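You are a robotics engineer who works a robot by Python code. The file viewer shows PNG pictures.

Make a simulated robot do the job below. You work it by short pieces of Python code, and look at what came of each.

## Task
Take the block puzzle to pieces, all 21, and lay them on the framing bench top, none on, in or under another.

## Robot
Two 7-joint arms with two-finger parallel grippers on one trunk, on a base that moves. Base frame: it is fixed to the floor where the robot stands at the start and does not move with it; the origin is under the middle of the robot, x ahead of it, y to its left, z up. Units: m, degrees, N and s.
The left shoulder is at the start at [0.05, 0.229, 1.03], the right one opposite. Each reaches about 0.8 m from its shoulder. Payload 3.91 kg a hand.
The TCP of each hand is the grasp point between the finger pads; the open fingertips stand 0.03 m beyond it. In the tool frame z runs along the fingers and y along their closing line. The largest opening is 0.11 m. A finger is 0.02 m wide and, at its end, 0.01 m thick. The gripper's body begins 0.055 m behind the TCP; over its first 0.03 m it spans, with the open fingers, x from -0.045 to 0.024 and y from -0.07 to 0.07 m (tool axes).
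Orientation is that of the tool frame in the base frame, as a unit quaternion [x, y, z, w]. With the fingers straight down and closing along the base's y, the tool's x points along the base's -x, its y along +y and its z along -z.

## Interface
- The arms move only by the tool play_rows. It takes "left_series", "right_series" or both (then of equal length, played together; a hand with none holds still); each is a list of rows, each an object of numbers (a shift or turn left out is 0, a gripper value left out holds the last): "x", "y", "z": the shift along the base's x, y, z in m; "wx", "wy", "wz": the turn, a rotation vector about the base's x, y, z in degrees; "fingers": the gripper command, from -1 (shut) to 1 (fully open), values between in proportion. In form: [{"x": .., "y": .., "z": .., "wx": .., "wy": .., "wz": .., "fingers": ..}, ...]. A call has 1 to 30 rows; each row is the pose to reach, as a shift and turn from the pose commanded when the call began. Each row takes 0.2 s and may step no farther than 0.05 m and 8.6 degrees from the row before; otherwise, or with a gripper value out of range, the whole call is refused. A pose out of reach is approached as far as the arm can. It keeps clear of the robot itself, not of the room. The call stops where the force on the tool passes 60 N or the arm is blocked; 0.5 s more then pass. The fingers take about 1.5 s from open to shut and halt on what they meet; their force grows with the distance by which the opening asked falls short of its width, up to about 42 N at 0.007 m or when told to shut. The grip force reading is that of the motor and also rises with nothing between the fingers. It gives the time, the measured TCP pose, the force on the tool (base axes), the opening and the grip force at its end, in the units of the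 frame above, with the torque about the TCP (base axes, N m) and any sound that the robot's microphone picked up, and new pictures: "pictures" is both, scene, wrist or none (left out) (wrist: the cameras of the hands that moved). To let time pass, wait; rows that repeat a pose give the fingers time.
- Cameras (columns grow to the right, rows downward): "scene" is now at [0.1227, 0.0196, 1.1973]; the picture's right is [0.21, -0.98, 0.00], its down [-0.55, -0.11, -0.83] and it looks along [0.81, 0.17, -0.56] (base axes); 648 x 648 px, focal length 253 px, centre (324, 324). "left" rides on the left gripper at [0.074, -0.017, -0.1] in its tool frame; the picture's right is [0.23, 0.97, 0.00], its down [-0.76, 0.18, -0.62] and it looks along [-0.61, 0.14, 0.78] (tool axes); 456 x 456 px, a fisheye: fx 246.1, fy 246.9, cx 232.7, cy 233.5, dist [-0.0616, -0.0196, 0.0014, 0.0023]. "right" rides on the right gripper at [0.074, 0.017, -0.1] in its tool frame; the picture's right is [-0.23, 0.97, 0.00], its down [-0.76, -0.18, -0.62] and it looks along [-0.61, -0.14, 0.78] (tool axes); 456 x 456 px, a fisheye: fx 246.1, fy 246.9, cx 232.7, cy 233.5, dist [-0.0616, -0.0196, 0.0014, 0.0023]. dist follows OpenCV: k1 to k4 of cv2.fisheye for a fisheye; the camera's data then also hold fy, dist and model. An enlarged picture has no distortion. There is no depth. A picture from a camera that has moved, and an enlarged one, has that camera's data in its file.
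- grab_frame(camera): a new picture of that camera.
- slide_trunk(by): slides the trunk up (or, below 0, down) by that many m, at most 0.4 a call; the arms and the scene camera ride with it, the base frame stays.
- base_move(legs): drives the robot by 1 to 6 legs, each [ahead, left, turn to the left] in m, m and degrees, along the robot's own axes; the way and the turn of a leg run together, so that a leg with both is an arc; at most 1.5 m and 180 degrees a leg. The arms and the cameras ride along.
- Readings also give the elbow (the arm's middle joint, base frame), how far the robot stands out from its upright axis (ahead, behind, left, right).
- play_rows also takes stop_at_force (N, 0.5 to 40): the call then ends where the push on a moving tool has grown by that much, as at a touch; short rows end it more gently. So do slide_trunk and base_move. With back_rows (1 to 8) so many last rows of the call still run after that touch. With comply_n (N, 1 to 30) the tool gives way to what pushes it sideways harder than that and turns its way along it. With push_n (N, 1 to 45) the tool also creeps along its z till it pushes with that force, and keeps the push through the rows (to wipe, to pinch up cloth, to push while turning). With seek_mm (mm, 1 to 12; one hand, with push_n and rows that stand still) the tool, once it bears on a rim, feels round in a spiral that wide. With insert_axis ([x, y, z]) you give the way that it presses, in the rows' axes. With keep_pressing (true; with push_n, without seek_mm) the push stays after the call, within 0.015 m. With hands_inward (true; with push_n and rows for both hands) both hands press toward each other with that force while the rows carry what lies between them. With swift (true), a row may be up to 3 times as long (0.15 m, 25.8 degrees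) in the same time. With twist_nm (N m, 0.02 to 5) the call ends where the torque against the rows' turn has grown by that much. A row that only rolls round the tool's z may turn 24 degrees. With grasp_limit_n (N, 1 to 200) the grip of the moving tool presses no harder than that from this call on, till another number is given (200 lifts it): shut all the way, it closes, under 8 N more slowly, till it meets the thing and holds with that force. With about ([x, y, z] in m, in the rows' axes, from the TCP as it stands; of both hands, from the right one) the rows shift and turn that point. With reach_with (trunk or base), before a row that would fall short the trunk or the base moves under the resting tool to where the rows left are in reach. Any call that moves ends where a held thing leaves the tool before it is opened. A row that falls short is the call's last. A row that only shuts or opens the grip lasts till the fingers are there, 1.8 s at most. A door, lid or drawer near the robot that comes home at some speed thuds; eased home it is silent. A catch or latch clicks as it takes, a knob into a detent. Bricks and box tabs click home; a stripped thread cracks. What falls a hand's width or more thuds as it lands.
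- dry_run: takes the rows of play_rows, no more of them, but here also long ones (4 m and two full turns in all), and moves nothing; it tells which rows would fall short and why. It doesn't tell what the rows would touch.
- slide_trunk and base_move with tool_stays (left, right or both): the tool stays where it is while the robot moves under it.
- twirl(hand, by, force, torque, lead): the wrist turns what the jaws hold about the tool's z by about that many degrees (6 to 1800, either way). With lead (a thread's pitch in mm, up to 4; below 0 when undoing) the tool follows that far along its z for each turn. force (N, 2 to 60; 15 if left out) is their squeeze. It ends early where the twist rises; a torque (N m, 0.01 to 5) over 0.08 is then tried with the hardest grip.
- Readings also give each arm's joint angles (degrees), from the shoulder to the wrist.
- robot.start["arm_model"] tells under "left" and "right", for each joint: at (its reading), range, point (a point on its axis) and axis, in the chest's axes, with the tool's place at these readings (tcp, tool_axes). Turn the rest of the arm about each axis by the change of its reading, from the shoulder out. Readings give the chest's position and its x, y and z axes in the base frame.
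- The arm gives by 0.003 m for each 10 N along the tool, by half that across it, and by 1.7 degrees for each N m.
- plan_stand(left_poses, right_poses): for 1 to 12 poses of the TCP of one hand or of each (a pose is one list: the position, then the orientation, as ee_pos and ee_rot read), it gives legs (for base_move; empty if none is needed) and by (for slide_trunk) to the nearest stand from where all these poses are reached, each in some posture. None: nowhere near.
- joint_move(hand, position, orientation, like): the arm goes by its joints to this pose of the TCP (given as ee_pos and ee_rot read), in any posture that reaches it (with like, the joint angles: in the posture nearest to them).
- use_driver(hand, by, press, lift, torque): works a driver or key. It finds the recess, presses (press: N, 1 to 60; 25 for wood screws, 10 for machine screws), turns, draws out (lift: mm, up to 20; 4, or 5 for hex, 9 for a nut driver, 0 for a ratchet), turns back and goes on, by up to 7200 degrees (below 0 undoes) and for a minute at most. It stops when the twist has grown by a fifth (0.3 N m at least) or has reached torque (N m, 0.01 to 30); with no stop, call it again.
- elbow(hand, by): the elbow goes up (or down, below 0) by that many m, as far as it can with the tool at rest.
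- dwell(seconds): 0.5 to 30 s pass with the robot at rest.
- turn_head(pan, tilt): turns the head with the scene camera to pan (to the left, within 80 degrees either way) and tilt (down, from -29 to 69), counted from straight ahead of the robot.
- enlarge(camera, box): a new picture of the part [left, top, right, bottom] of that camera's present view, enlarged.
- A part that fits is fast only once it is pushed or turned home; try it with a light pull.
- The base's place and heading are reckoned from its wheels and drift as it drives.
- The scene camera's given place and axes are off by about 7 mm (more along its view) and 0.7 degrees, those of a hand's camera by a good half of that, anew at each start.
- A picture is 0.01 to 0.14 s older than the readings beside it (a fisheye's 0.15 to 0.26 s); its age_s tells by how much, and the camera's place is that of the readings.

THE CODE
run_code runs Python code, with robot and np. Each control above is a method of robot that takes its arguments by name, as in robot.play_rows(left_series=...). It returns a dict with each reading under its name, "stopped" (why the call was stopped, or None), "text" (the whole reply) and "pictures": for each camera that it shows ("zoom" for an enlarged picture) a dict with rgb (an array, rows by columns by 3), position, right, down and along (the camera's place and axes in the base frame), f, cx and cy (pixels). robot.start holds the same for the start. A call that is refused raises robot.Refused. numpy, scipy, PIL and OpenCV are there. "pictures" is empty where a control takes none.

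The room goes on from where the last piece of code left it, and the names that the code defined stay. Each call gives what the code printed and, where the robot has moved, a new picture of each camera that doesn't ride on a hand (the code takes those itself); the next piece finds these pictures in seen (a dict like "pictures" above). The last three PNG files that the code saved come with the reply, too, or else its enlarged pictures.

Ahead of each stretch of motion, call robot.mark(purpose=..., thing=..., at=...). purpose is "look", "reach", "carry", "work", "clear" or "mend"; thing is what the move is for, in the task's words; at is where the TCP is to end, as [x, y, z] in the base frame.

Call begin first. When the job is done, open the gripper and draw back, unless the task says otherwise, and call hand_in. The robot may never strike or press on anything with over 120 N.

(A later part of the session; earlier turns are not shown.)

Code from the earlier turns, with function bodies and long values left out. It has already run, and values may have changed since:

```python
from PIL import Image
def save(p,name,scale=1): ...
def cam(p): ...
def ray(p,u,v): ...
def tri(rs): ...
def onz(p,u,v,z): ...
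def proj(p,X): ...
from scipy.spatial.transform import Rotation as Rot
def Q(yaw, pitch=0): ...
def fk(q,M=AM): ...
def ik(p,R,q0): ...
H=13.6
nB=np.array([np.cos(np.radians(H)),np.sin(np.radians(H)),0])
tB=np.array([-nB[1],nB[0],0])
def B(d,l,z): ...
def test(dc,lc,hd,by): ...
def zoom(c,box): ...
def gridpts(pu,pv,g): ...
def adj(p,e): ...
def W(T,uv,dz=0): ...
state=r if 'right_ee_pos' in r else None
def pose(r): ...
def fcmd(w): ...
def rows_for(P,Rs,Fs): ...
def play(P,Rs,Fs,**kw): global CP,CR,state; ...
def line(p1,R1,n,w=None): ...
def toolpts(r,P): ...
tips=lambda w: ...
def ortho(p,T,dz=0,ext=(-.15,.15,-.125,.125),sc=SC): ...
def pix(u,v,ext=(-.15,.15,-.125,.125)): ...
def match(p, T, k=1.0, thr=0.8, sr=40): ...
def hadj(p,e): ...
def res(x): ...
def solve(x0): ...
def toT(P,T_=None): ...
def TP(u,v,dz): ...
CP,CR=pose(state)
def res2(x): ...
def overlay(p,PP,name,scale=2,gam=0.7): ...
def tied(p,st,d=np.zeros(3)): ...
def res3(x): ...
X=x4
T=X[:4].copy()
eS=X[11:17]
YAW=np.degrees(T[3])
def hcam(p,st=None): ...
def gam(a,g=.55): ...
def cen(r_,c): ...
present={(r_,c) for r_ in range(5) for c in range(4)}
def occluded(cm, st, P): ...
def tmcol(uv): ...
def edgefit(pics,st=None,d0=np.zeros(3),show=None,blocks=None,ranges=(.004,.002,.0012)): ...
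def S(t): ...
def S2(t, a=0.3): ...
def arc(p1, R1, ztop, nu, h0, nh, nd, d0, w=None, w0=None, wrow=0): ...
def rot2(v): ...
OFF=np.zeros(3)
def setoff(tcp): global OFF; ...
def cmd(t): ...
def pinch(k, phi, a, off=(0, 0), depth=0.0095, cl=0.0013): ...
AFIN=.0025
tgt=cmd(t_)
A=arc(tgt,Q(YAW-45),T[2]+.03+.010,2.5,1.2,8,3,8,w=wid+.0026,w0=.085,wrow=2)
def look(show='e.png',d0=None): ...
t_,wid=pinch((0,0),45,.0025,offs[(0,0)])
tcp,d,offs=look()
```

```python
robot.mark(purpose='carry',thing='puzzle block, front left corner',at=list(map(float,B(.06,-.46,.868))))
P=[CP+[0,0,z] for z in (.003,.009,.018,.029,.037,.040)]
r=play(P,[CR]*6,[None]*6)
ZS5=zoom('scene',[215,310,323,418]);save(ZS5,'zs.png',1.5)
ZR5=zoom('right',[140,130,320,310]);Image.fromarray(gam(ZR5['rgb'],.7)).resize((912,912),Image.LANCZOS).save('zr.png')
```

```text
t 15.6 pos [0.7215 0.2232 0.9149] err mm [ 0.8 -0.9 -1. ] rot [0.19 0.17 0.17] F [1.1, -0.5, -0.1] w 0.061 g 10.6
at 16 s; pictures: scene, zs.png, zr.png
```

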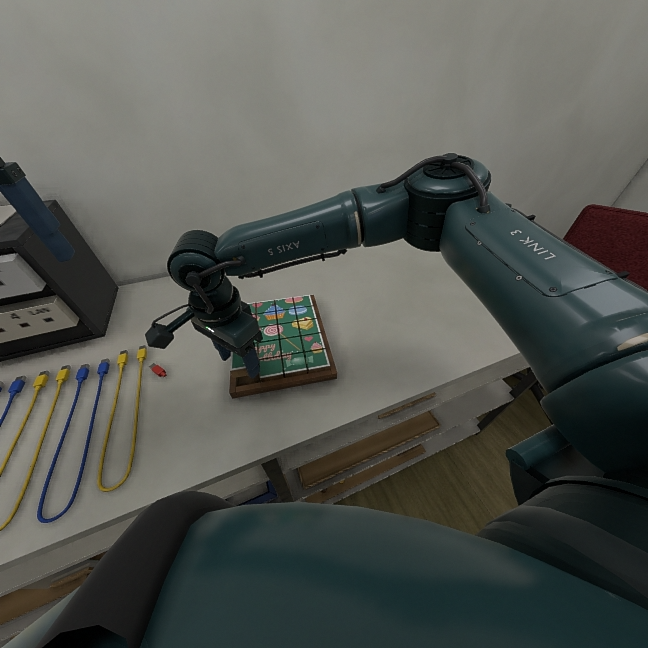

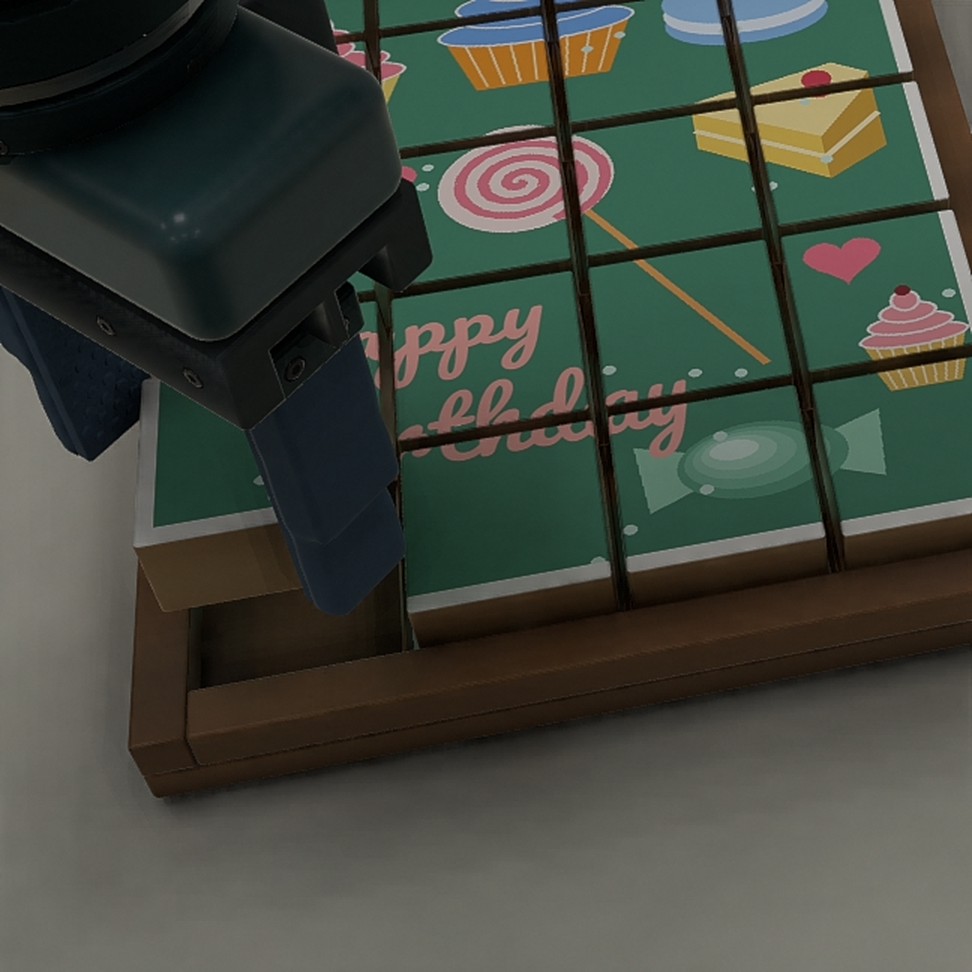

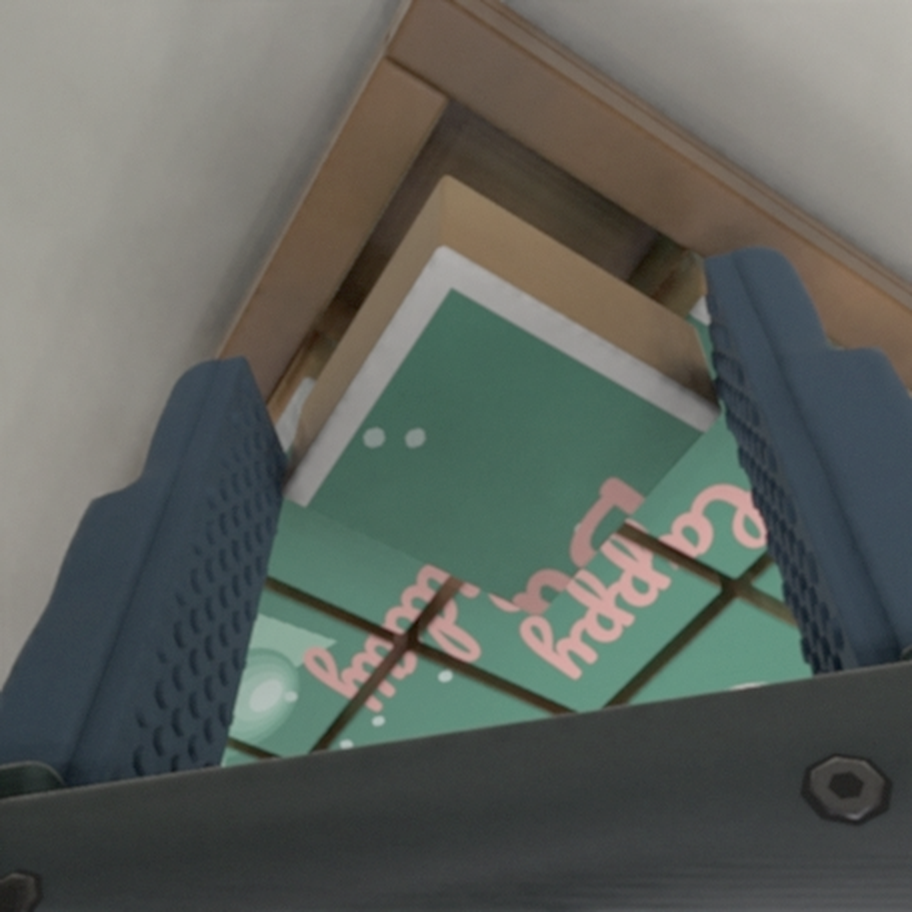

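```python
present.discard((0,0))
def height(c,top,bot,z):
    P=onz(c,*top,z);zs=np.linspace(-.04,0,401);d=np.linalg.norm(proj(c,P+np.outer(zs,[0,0,1]))-np.array(bot),axis=1);return np.round(toT(P)[0]*1000,1),zs[d.argmin()],d.min()
print(height(adj(ZS5,eS),(136/1.5,548/1.5),(163/1.5,612/1.5),T[2]+.0405),height(hcam(ZR5),(441/2,247/2),(446/2,175/2),T[2]+.0405))
SS=robot.grab_frame(camera='scene')['pictures']['scene'];zb=T[2]-.033
Ze=zoom('scene',[260,300,520,470]);save(Ze,'edge.png',1.5);print(cam(Ze))
def BF(P): P=np.atleast_2d(P);return np.stack([P@nB-.596,P@tB],1)
print('tray corners in bench frame',BF(W(T,[(-.128,-.105),(.128,-.105)])))
SLOTS=[(d_,l_) for d_ in (.262,.196,.130,.064) for l_ in (-.482,-.416,-.350,-.284,-.218)]
for i in (0,1,4,15,19):
    for yw in (H-45,H-33,H):
        p=B(*SLOTS[i],zb+.045)
        t=robot.dry_run(right_series=rows_for([p],[Q(yw)],[None]))['text'];print(i,round(yw),t[:150])
```

```text
(array([-117.6,   91.2,   40.5]), -0.0225, 1.4853029869698615) (array([-115. ,   91.4,   40.5]), -0.0236, 0.06842557499451406)
{'position': array([0.4093, 0.1136, 1.2817]), 'right': array([-0.1462, -0.9893,  0.    ]), 'down': array([-0.699 ,  0.1033, -0.7076]), 'along': array([ 0.7   , -0.1035, -0.7066]), 'f': 630.9, 'cx': 159.5, 'cy': 172.0, 'age_s': 0.021}
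tray corners in bench frame [[ 0.0981 -0.1254]
 [ 0.3505 -0.1687]]
0 -31 every row is in reach
0 -19 every row is in reach
0 14 right hand would fall short: row 1 (row 1: joint 7 at its end (1 is at the shoulder); short by 0.049 m and 5.0 degrees; another posture of the arm rea
1 -31 every row is in reach
1 -19 every row is in reach
1 14 right hand would fall short: row 1 (row 1: joint 7 at its end (1 is at the shoulder); short by 0.009 m and 1.0 degrees; another posture of the arm rea
4 -31 every row is in reach
4 -19 every row is in reach
4 14 every row is in reach
15 -31 every row is in reach
15 -19 every row is in reach
15 14 right hand would fall short: row 1 (row 1: joint 7 at its end (1 is at the shoulder); short by 0.006 m and 1.0 degrees; another posture of the arm rea
19 -31 every row is in reach
19 -19 every row is in reach
19 14 every row is in reach
at 16 s; pictures: scene, edge.png
```

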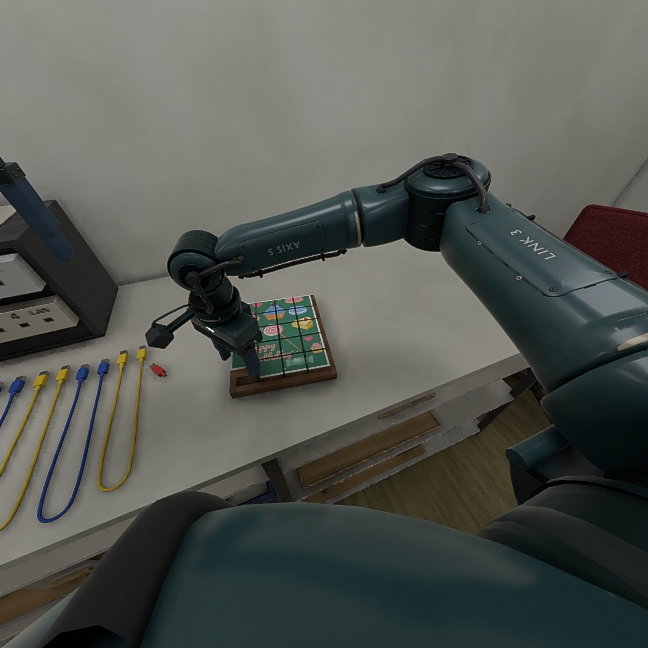

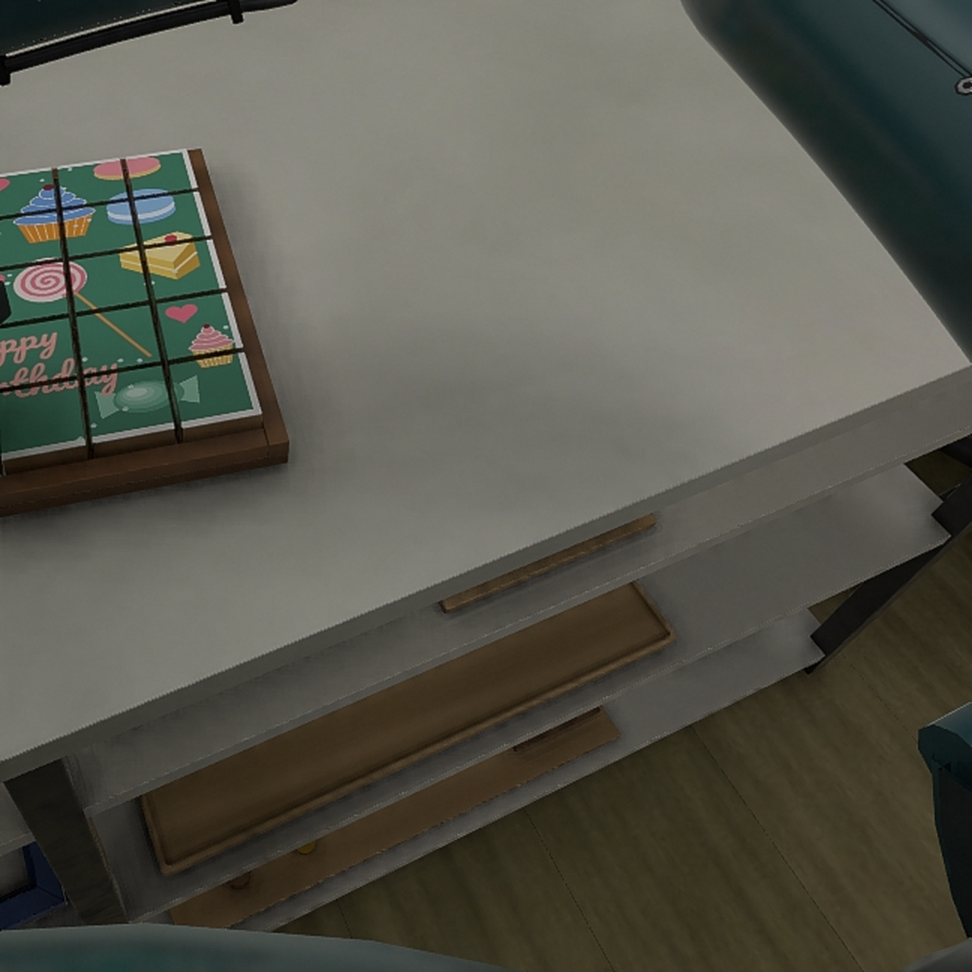

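```python
print('edge',BF([onz(adj(Ze,eS),0,761/1.5,zb),onz(adj(Ze,eS),965/1.5,367/1.5,zb)]))
def path(p1,R1,ztop,nu,h0,nd,lead,w=None,w0=None,wrow=0,vmax=.047,ramp=2.5):
    # rise over nu rows, travel from row h0, sink over nd rows beginning lead rows before the travel ends
    L=np.linalg.norm(p1[:2]-CP[:2]);rv=(R1*CR.inv()).as_rotvec();ang=np.degrees(np.linalg.norm(rv))
    nh=max(L/vmax,ang/8.2,ramp)+ramp
    n=int(np.ceil(h0+nh-lead+nd));nh=n-nd+lead-h0;t=np.arange(1,n+1)
    h=S2((t-h0)/nh,min(.5,ramp/nh));z=CP[2]+(ztop-CP[2])*S(t/nu)-(ztop-p1[2])*S((t-(n-nd))/nd)
    P=[np.r_[CP[:2]+(p1[:2]-CP[:2])*a,b] for a,b in zip(h,z)]
    assert np.linalg.norm(np.diff(np.vstack([CP,P]),axis=0),axis=1).max()<.0499
    return P,[Rot.from_rotvec(rv*a)*CR for a in h],[(w if i>=wrow else w0) for i in range(n)]
def slotpose(i,rel,yawrel):
    # rel: TCP from the middle of the block's top, in the block's axes
    d_,l_=SLOTS[i]
    return B(d_,l_,0)+nB*rel[0]+tB*rel[1]+[0,0,T[2]-.0096+rel[2]+ZOFF],Q(H+yawrel)
ZOFF=.0016
rel=np.r_[tcp[:2]-cen(0,0)-offs[(0,0)],tcp[2]];print(rel)
p1,R1=slotpose(0,rel,-45)
robot.mark(purpose='carry',thing='puzzle block, front left corner',at=list(map(float,p1)))
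r=play(*path(p1+[0,0,.004],R1,CP[2]+.002,2,0,4,2))
Za=zoom('right',[140,130,320,310])
c0=CP.copy()
r=play([CP-[0,0,z] for z in (.003,.005,.0065)],[CR]*3,[None]*3,stop_at_force=2.5)
print('planned',p1,'from',c0)
Zb=zoom('right',[140,130,320,310])
Image.fromarray(gam(np.hstack([Za['rgb'],Zb['rgb']]),.7)).resize((1824,912),Image.LANCZOS).save('zr.png')
```

```text
edge [[ 0.0049  0.0545]
 [ 0.0046 -0.5329]]
[-0.0049  0.0051  0.0201]
t 19.2 pos [ 0.942  -0.263   0.8692] err mm [ 0.7 -0.  -1.1] rot [ 0.03  0.11 -0.29] F [-0.3, -0.4, 0.1] w 0.061 g 10.3
t 20.1 pos [ 0.9417 -0.2628  0.8637] err mm [ 0.4  0.2 -0.1] rot [ 0.08 -0.14 -0.07] F [-0.2, -0.3, -0.7] w 0.0611 g 10.8
planned [ 0.9413 -0.263   0.8663] from [ 0.9413 -0.263   0.8703]
at 20 s; pictures: scene, zr.png
```

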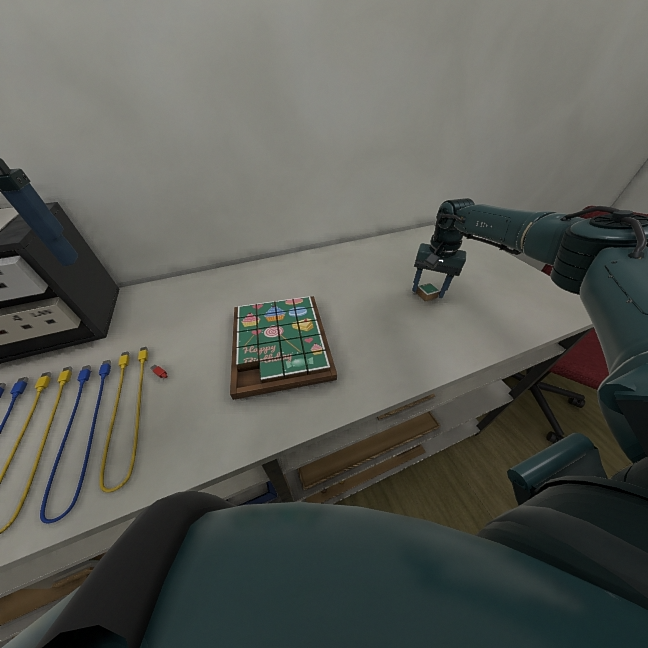

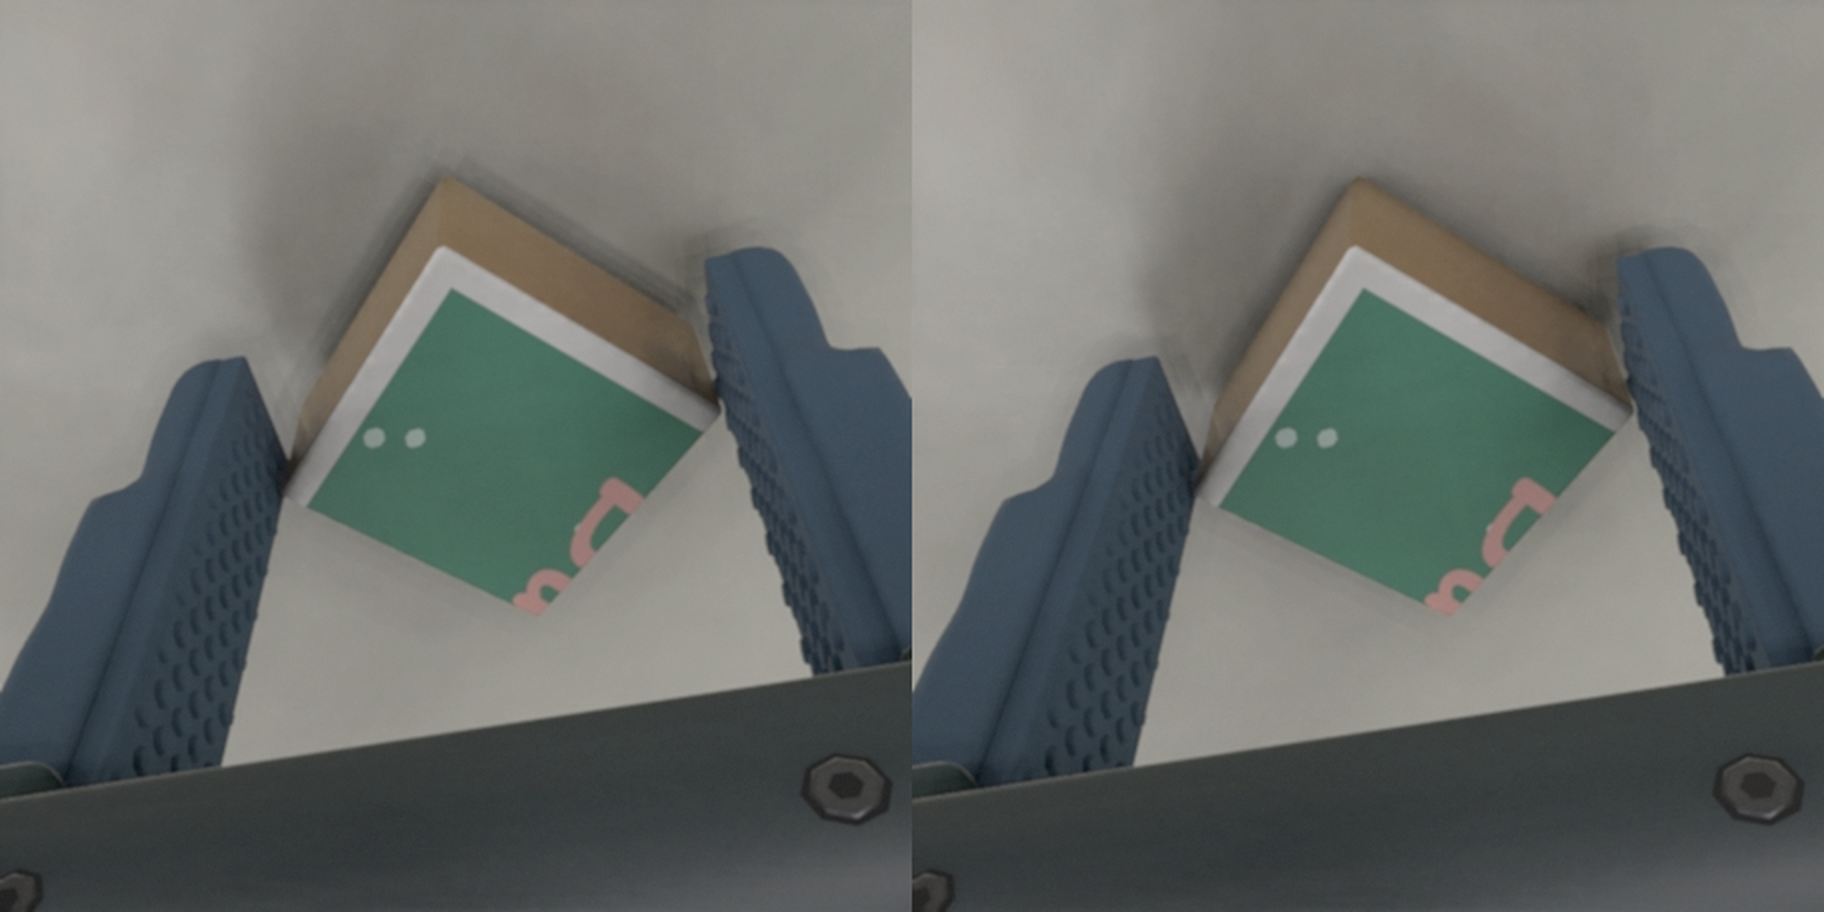

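```python
c0=CP.copy()
r=play([CP-[0,0,z] for z in (.002,.004,.006,.008)],[CR]*4,[None]*4,stop_at_force=2.5)
print('from',c0,'planned',p1)
Zb=zoom('right',[140,130,320,310])
Image.fromarray(gam(np.hstack([Za['rgb'],Zb['rgb']]),.7)).resize((1824,912),Image.LANCZOS).save('zr.png')
print(state['text'])
```

```text
STOPPED stopped in row 2 (right hand): the force on the tool changed by as much as was asked; the commanded pose now lies on the row's line, as far along as the tool got
t 21.0 pos [ 0.9418 -0.2625  0.8637] err mm [0.5 0.5 7.9] rot [ 0.08 -0.14 -0.07] F [-0.2, 0.1, 0.9] w 0.061 g 10.6
from [ 0.9413 -0.263   0.8638] planned [ 0.9413 -0.263   0.8663]
time_s: 21.0
left_ee_pos: [0.6828, 0.4031, 1.1648]
left_ee_rot: [-0.119, 0.993, 0.0, 0.0]
left_wrist_force: [-0.5, 0.0, 0.2]
left_ft_torque: [0.03, -0.03, 0.02]
left_width: 0.1097
left_gripper_force: 0.0
left_joint angles: [109.4, 38.4, -76.4, 91.9, 107.5, -114.4, 59.2]
left_elbow: [0.4805, 0.5823, 1.2273]
right_ee_pos: [0.9418, -0.2625, 0.8637]
right_ee_rot: [0.271, 0.962, 0.001, 0.001]
right_wrist_force: [-0.2, 0.1, 0.9]
right_ft_torque: [-0.03, 0.02, 0.0]
right_width: 0.061
right_gripper_force: 10.6
right_joint angles: [85.1, 53.2, -100.8, 46.3, -81.8, 77.3, -142.3]
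right_elbow: [0.6463, -0.2742, 1.1161]
right joints allow a turn about the tool's z of: [310.0, -30.0]
trunk travel left (down, up): [-0.357, 0.146]
robot x, y, heading: [0.2941, 0.1194, 13.3]
stands out: [0.595, 0.295, 0.475, 0.58]
chest position: [0.2958, 0.1193, 1.1372]
chest axes: [[0.9719, 0.2355, 0.0], [-0.2355, 0.9719, 0.0], [0.0, 0.0, 1.0]]
head pan, tilt: [-22.0, 45.0]
stopped in row 2 (right hand): the force on the tool changed by as much as was asked; the commanded pose now lies on the row's line, as far along as the tool got
at 21 s; pictures: scene, zr.png
```

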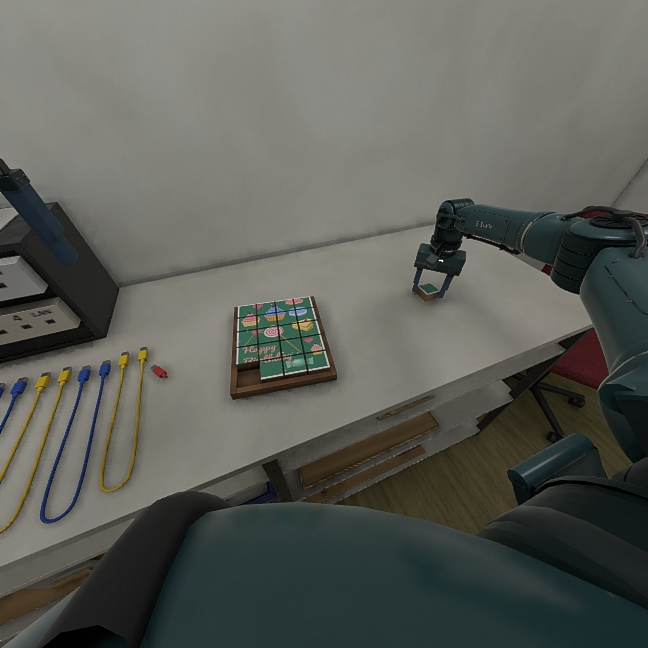

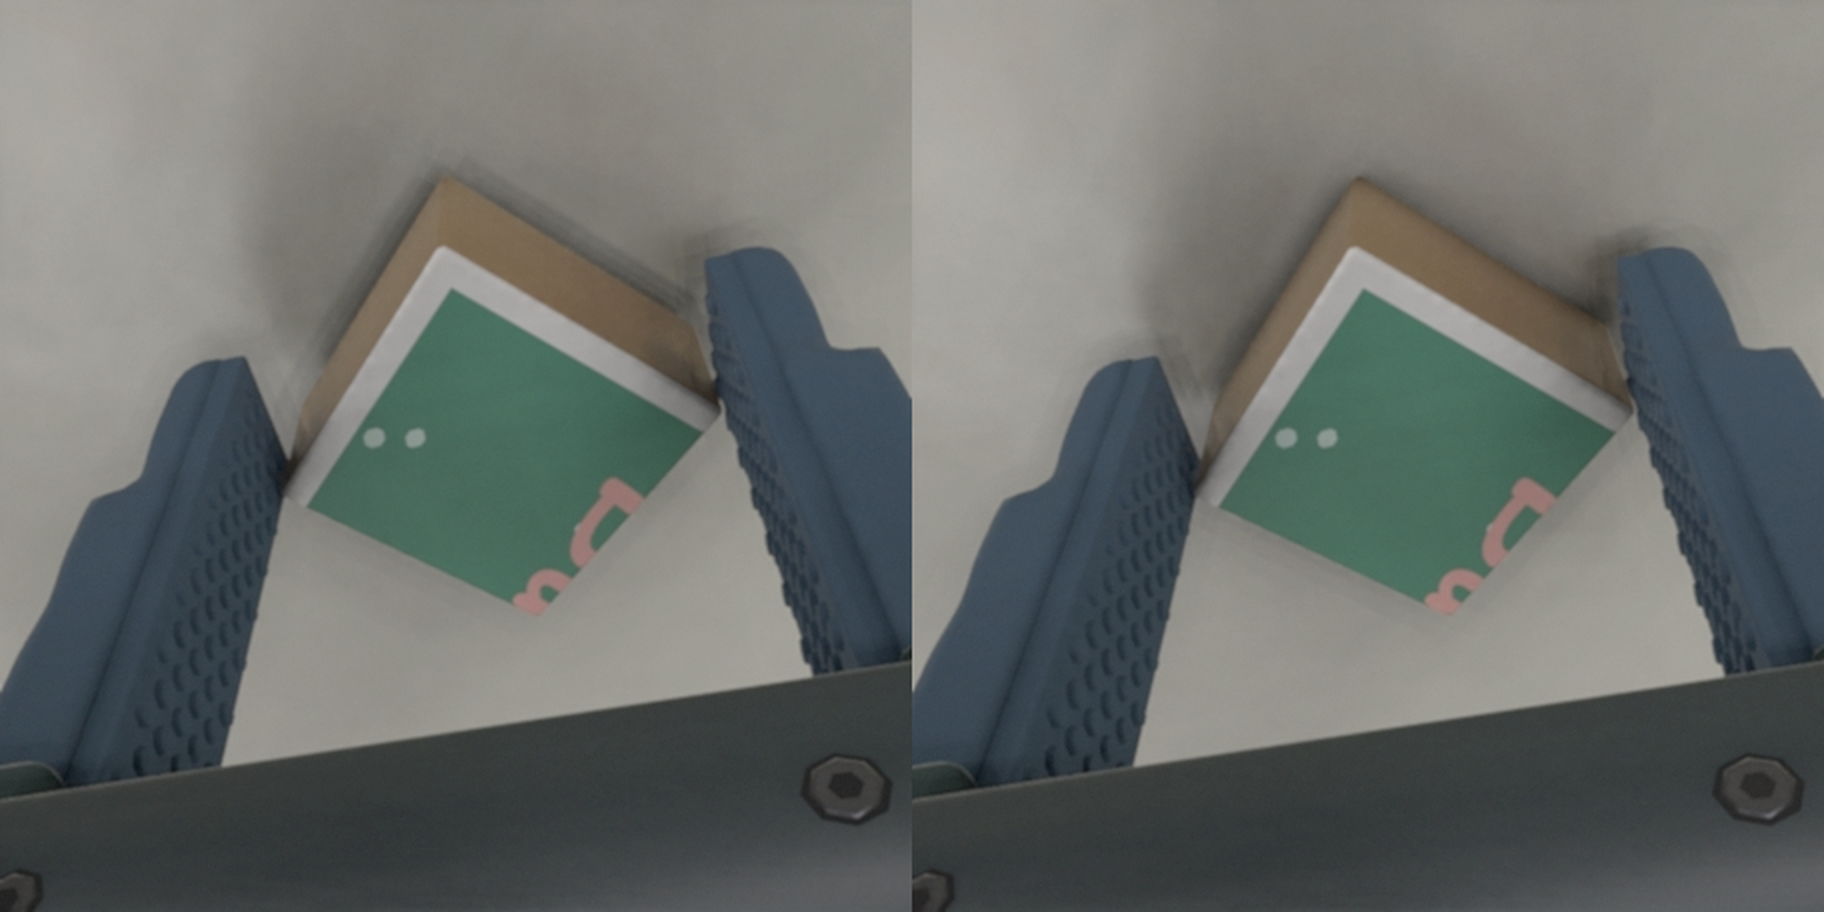

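```python
ZOFF=-.0011
placed={0:(0,0)}
def F3(p): return [float(a) for a in p]
def release(name,w):
    robot.mark(purpose='clear',thing=name,at=F3(CP))
    return play([CP],[CR],[w])
NAME=lambda k:'puzzle block, row %d, column %d'%(k[0]+1,k[1]+1)
def to_prepinch(k,phi,a):
    global AFIN
    AFIN=a
    t_,wid=pinch(k,phi,-.003,depth=.008)
    robot.mark(purpose='reach',thing=NAME(k),at=F3(cmd(pinch(k,phi,a)[0])))
    play(*path(cmd(t_),Q(YAW-phi),T[2]+.03+.014,3,1.3,3,1,w=wid+.0028,w0=None,wrow=3))
    print('wanted',t_*1000,wid)
    return look()
release(NAME((0,0)),.069)
tcp,d,offs=to_prepinch((0,1),30,.0022)
```

```text
t 21.5 pos [ 0.9405 -0.2633  0.8629] err mm [-1.3 -0.8 -0.8] rot [-0.19  0.17 -0.11] F [-0.7, -0.8, 0.3] w 0.0691 g 0.1
t 25.7 pos [0.7087 0.1771 0.8758] err mm [ 0.  -0.3 -1.6] rot [-0.2   0.16  0.12] F [-0.3, -0.2, 0.6] w 0.0555 g 0.0
wanted [-114.9123   30.75     22.    ] 0.05138417395787669
n 57 tray seen at mm [ 2.34 -0.52 -1.21] rot 0.24 grow 0.0 med res 0.05 TCP in tray [-116.7   30.7   22.8]
{(0, 1): (41, [-0.0, -0.1]), (0, 2): (14, [-0.0, 0.1])}
at 26 s; pictures: scene, e.png
```

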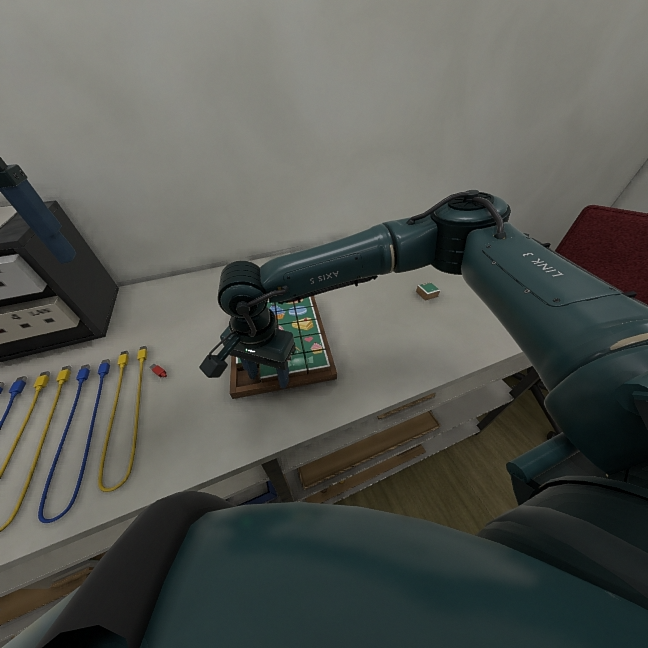

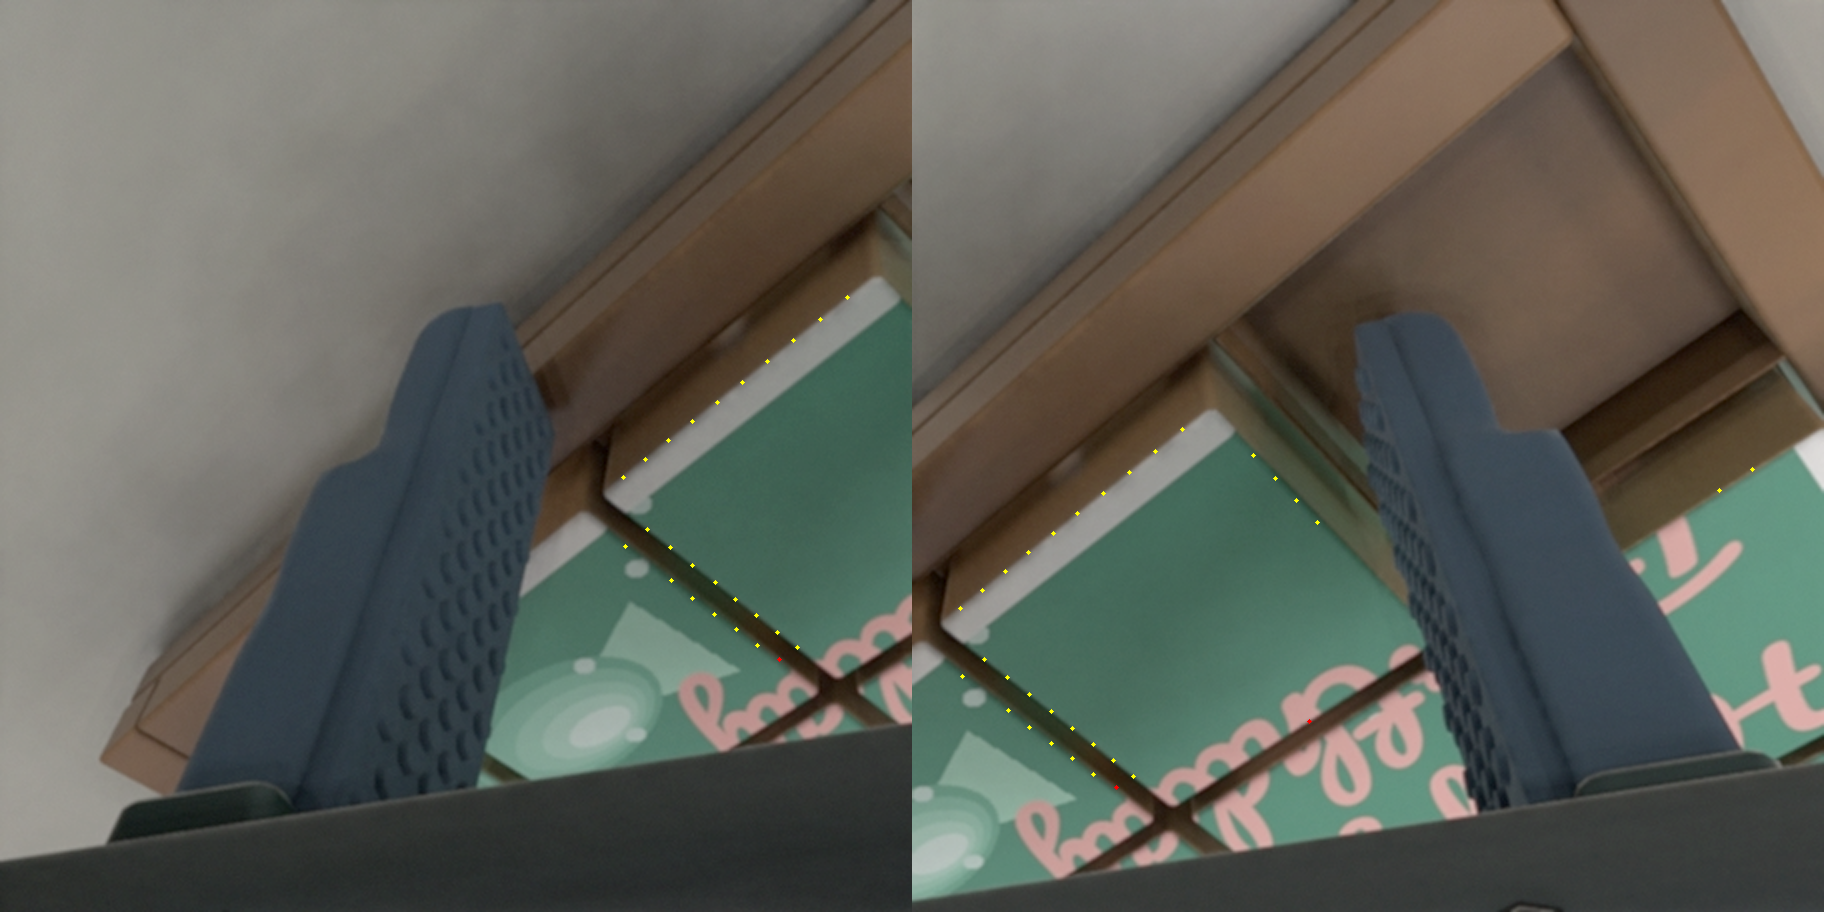

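```python
def final(k,phi,a,tcp,offs):
    setoff(tcp)
    t_,wid=pinch(k,phi,a,offs.get(k,(0,0)))
    play(*line(cmd(t_),Q(YAW-phi),2,None))
    tcp,d,offs=look()
    t2=pinch(k,phi,a,offs.get(k,(0,0)))[0];f=np.radians(phi);dv=tcp-t2
    err=np.array([dv[:2]@[np.cos(f),-np.sin(f)],dv[:2]@[np.sin(f),np.cos(f)],dv[2]])*1000
    print('error along e, d, z',np.round(err,2))
    return tcp,offs,err
tcp,offs,err=final((0,1),30,.0022,tcp,offs)
if abs(err[0])<.7 and abs(err[1])<.9:
    r=play([CP],[CR],[0.0],grasp_limit_n=8)
    tcp,d,offs=look()
```

```text
OFF [ 2.31 -0.24  0.41]
t 26.6 pos [0.7139 0.1751 0.8735] err mm [-1.2 -0.1 -1.6] rot [-0.28  0.3   0.12] F [-3.5, 0.1, 1.0] w 0.0556 g 1.4
n 57 tray seen at mm [ 2.22 -0.57 -1.77] rot -0.01 grow 0.04 med res 0.04 TCP in tray [-111.5   28.4   21.1]
{(0, 1): (41, [-0.0, -0.2]), (0, 2): (14, [0.0, 0.2])}
error along e, d, z [-1.12 -0.17  0.57]
at 27 s; pictures: scene, e.png
```

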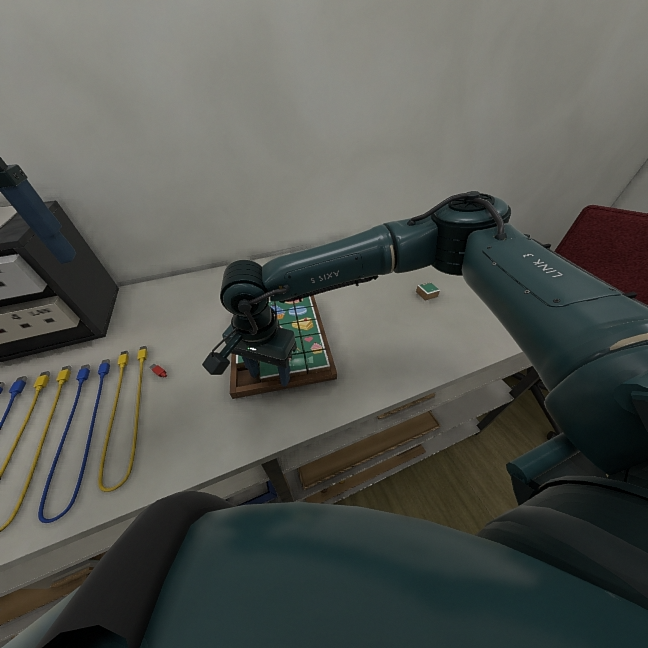

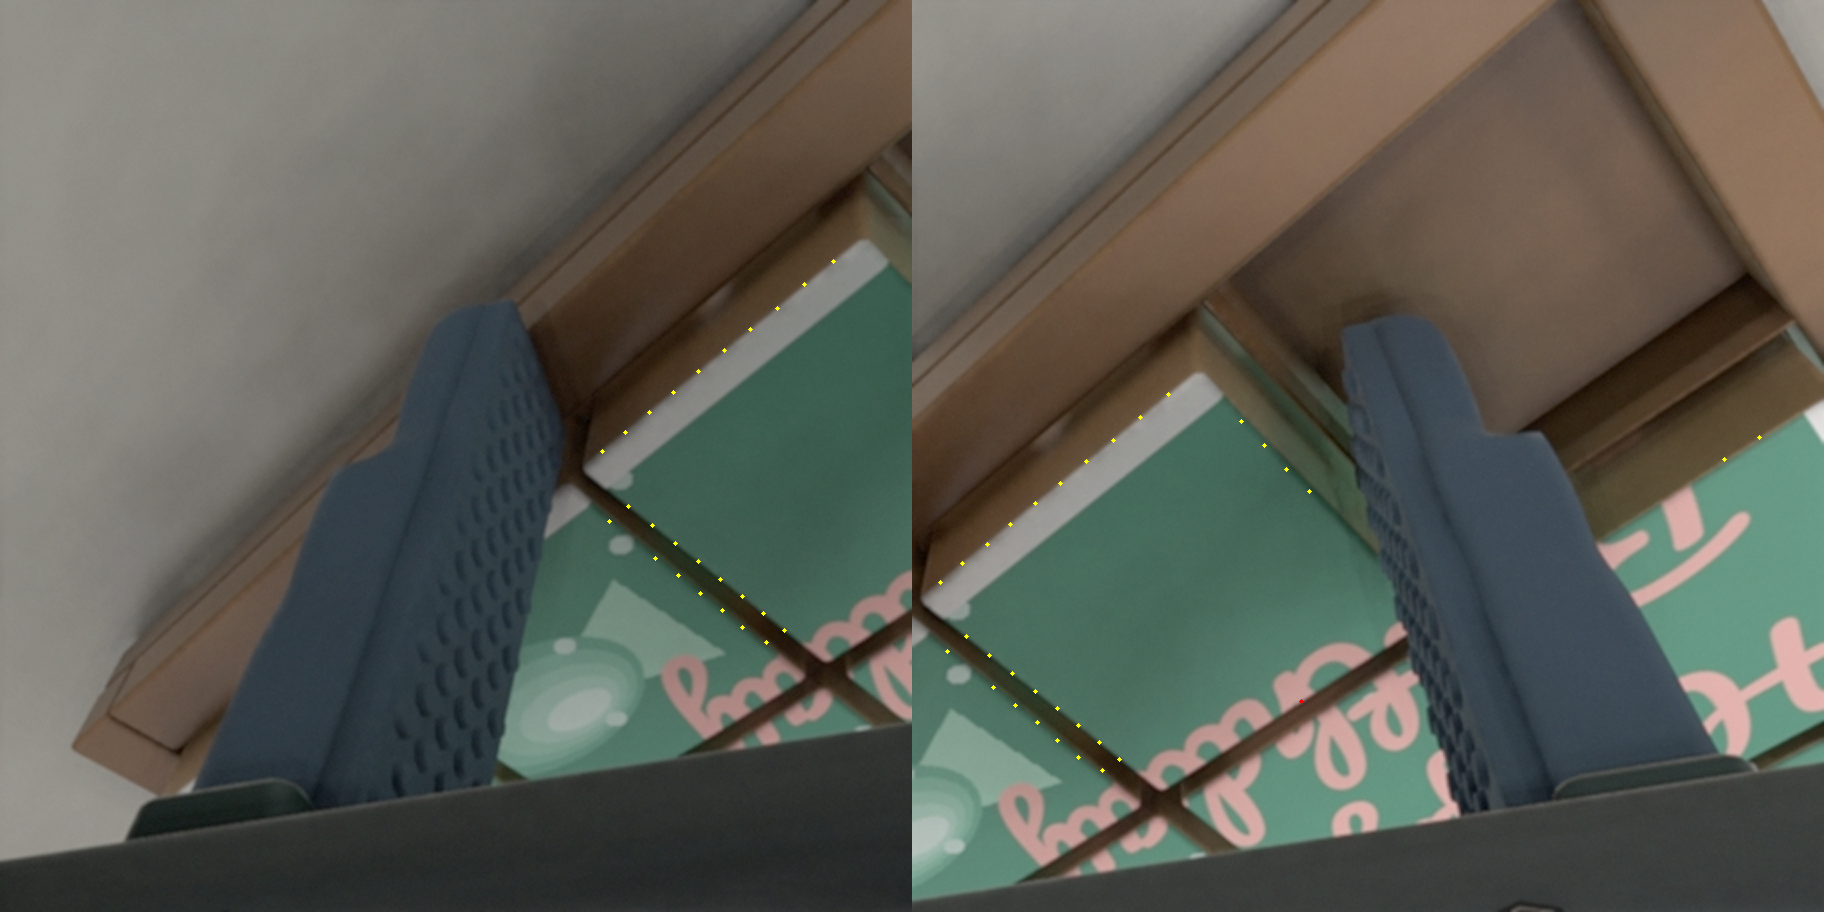

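```python
def tipcheck(name='e.png'):
    Za=zoom('right',[160,180,236,256]);Zb=zoom('right',[245,160,321,236]);ims=[]
    for Z in(Za,Zb):
        c=hcam(Z);tp=tips(state['right_width']+X[23]);tp[:,0]*=X[24]
        ims.append(overlay(c,toolpts(state,tp),None))
    Image.fromarray(np.hstack(ims)).save(name)
tipcheck();print(state['text'])
Zs=zoom('scene',[230,310,338,418]);Image.fromarray(gam(Zs['rgb'],.7)).resize((1296,1296),Image.LANCZOS).save('zs.png')
```

```text
time_s: 26.6
left_ee_pos: [0.6825, 0.403, 1.165]
left_ee_rot: [-0.119, 0.993, 0.0, 0.0]
left_wrist_force: [-0.7, 0.1, 0.3]
left_ft_torque: [-0.02, 0.01, -0.01]
left_width: 0.1097
left_gripper_force: 0.0
left_joint angles: [109.8, 38.2, -76.5, 91.5, 107.8, -114.6, 59.1]
left_elbow: [0.48, 0.581, 1.2242]
right_ee_pos: [0.7139, 0.1751, 0.8735]
right_ee_rot: [0.225, 0.974, -0.003, -0.002]
right_wrist_force: [-3.5, 0.1, 1.0]
right_ft_torque: [-0.04, 0.07, -0.05]
right_width: 0.0556
right_gripper_force: 1.4
right_joint angles: [88.7, 22.4, -101.1, 100.6, -93.1, 79.0, -61.7]
right_elbow: [0.7085, -0.1211, 1.1222]
right joints allow a turn about the tool's z of: [230.0, -110.0]
trunk travel left (down, up): [-0.357, 0.146]
robot x, y, heading: [0.294, 0.1194, 13.3]
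stands out: [0.491, 0.295, 0.474, 0.388]
chest position: [0.2943, 0.1192, 1.1338]
chest axes: [[0.9719, 0.2355, 0.0003], [-0.2355, 0.9719, 0.0], [-0.0003, 0.0, 1.0]]
head pan, tilt: [-22.0, 45.0]
at 27 s; pictures: e.png, zs.png
```

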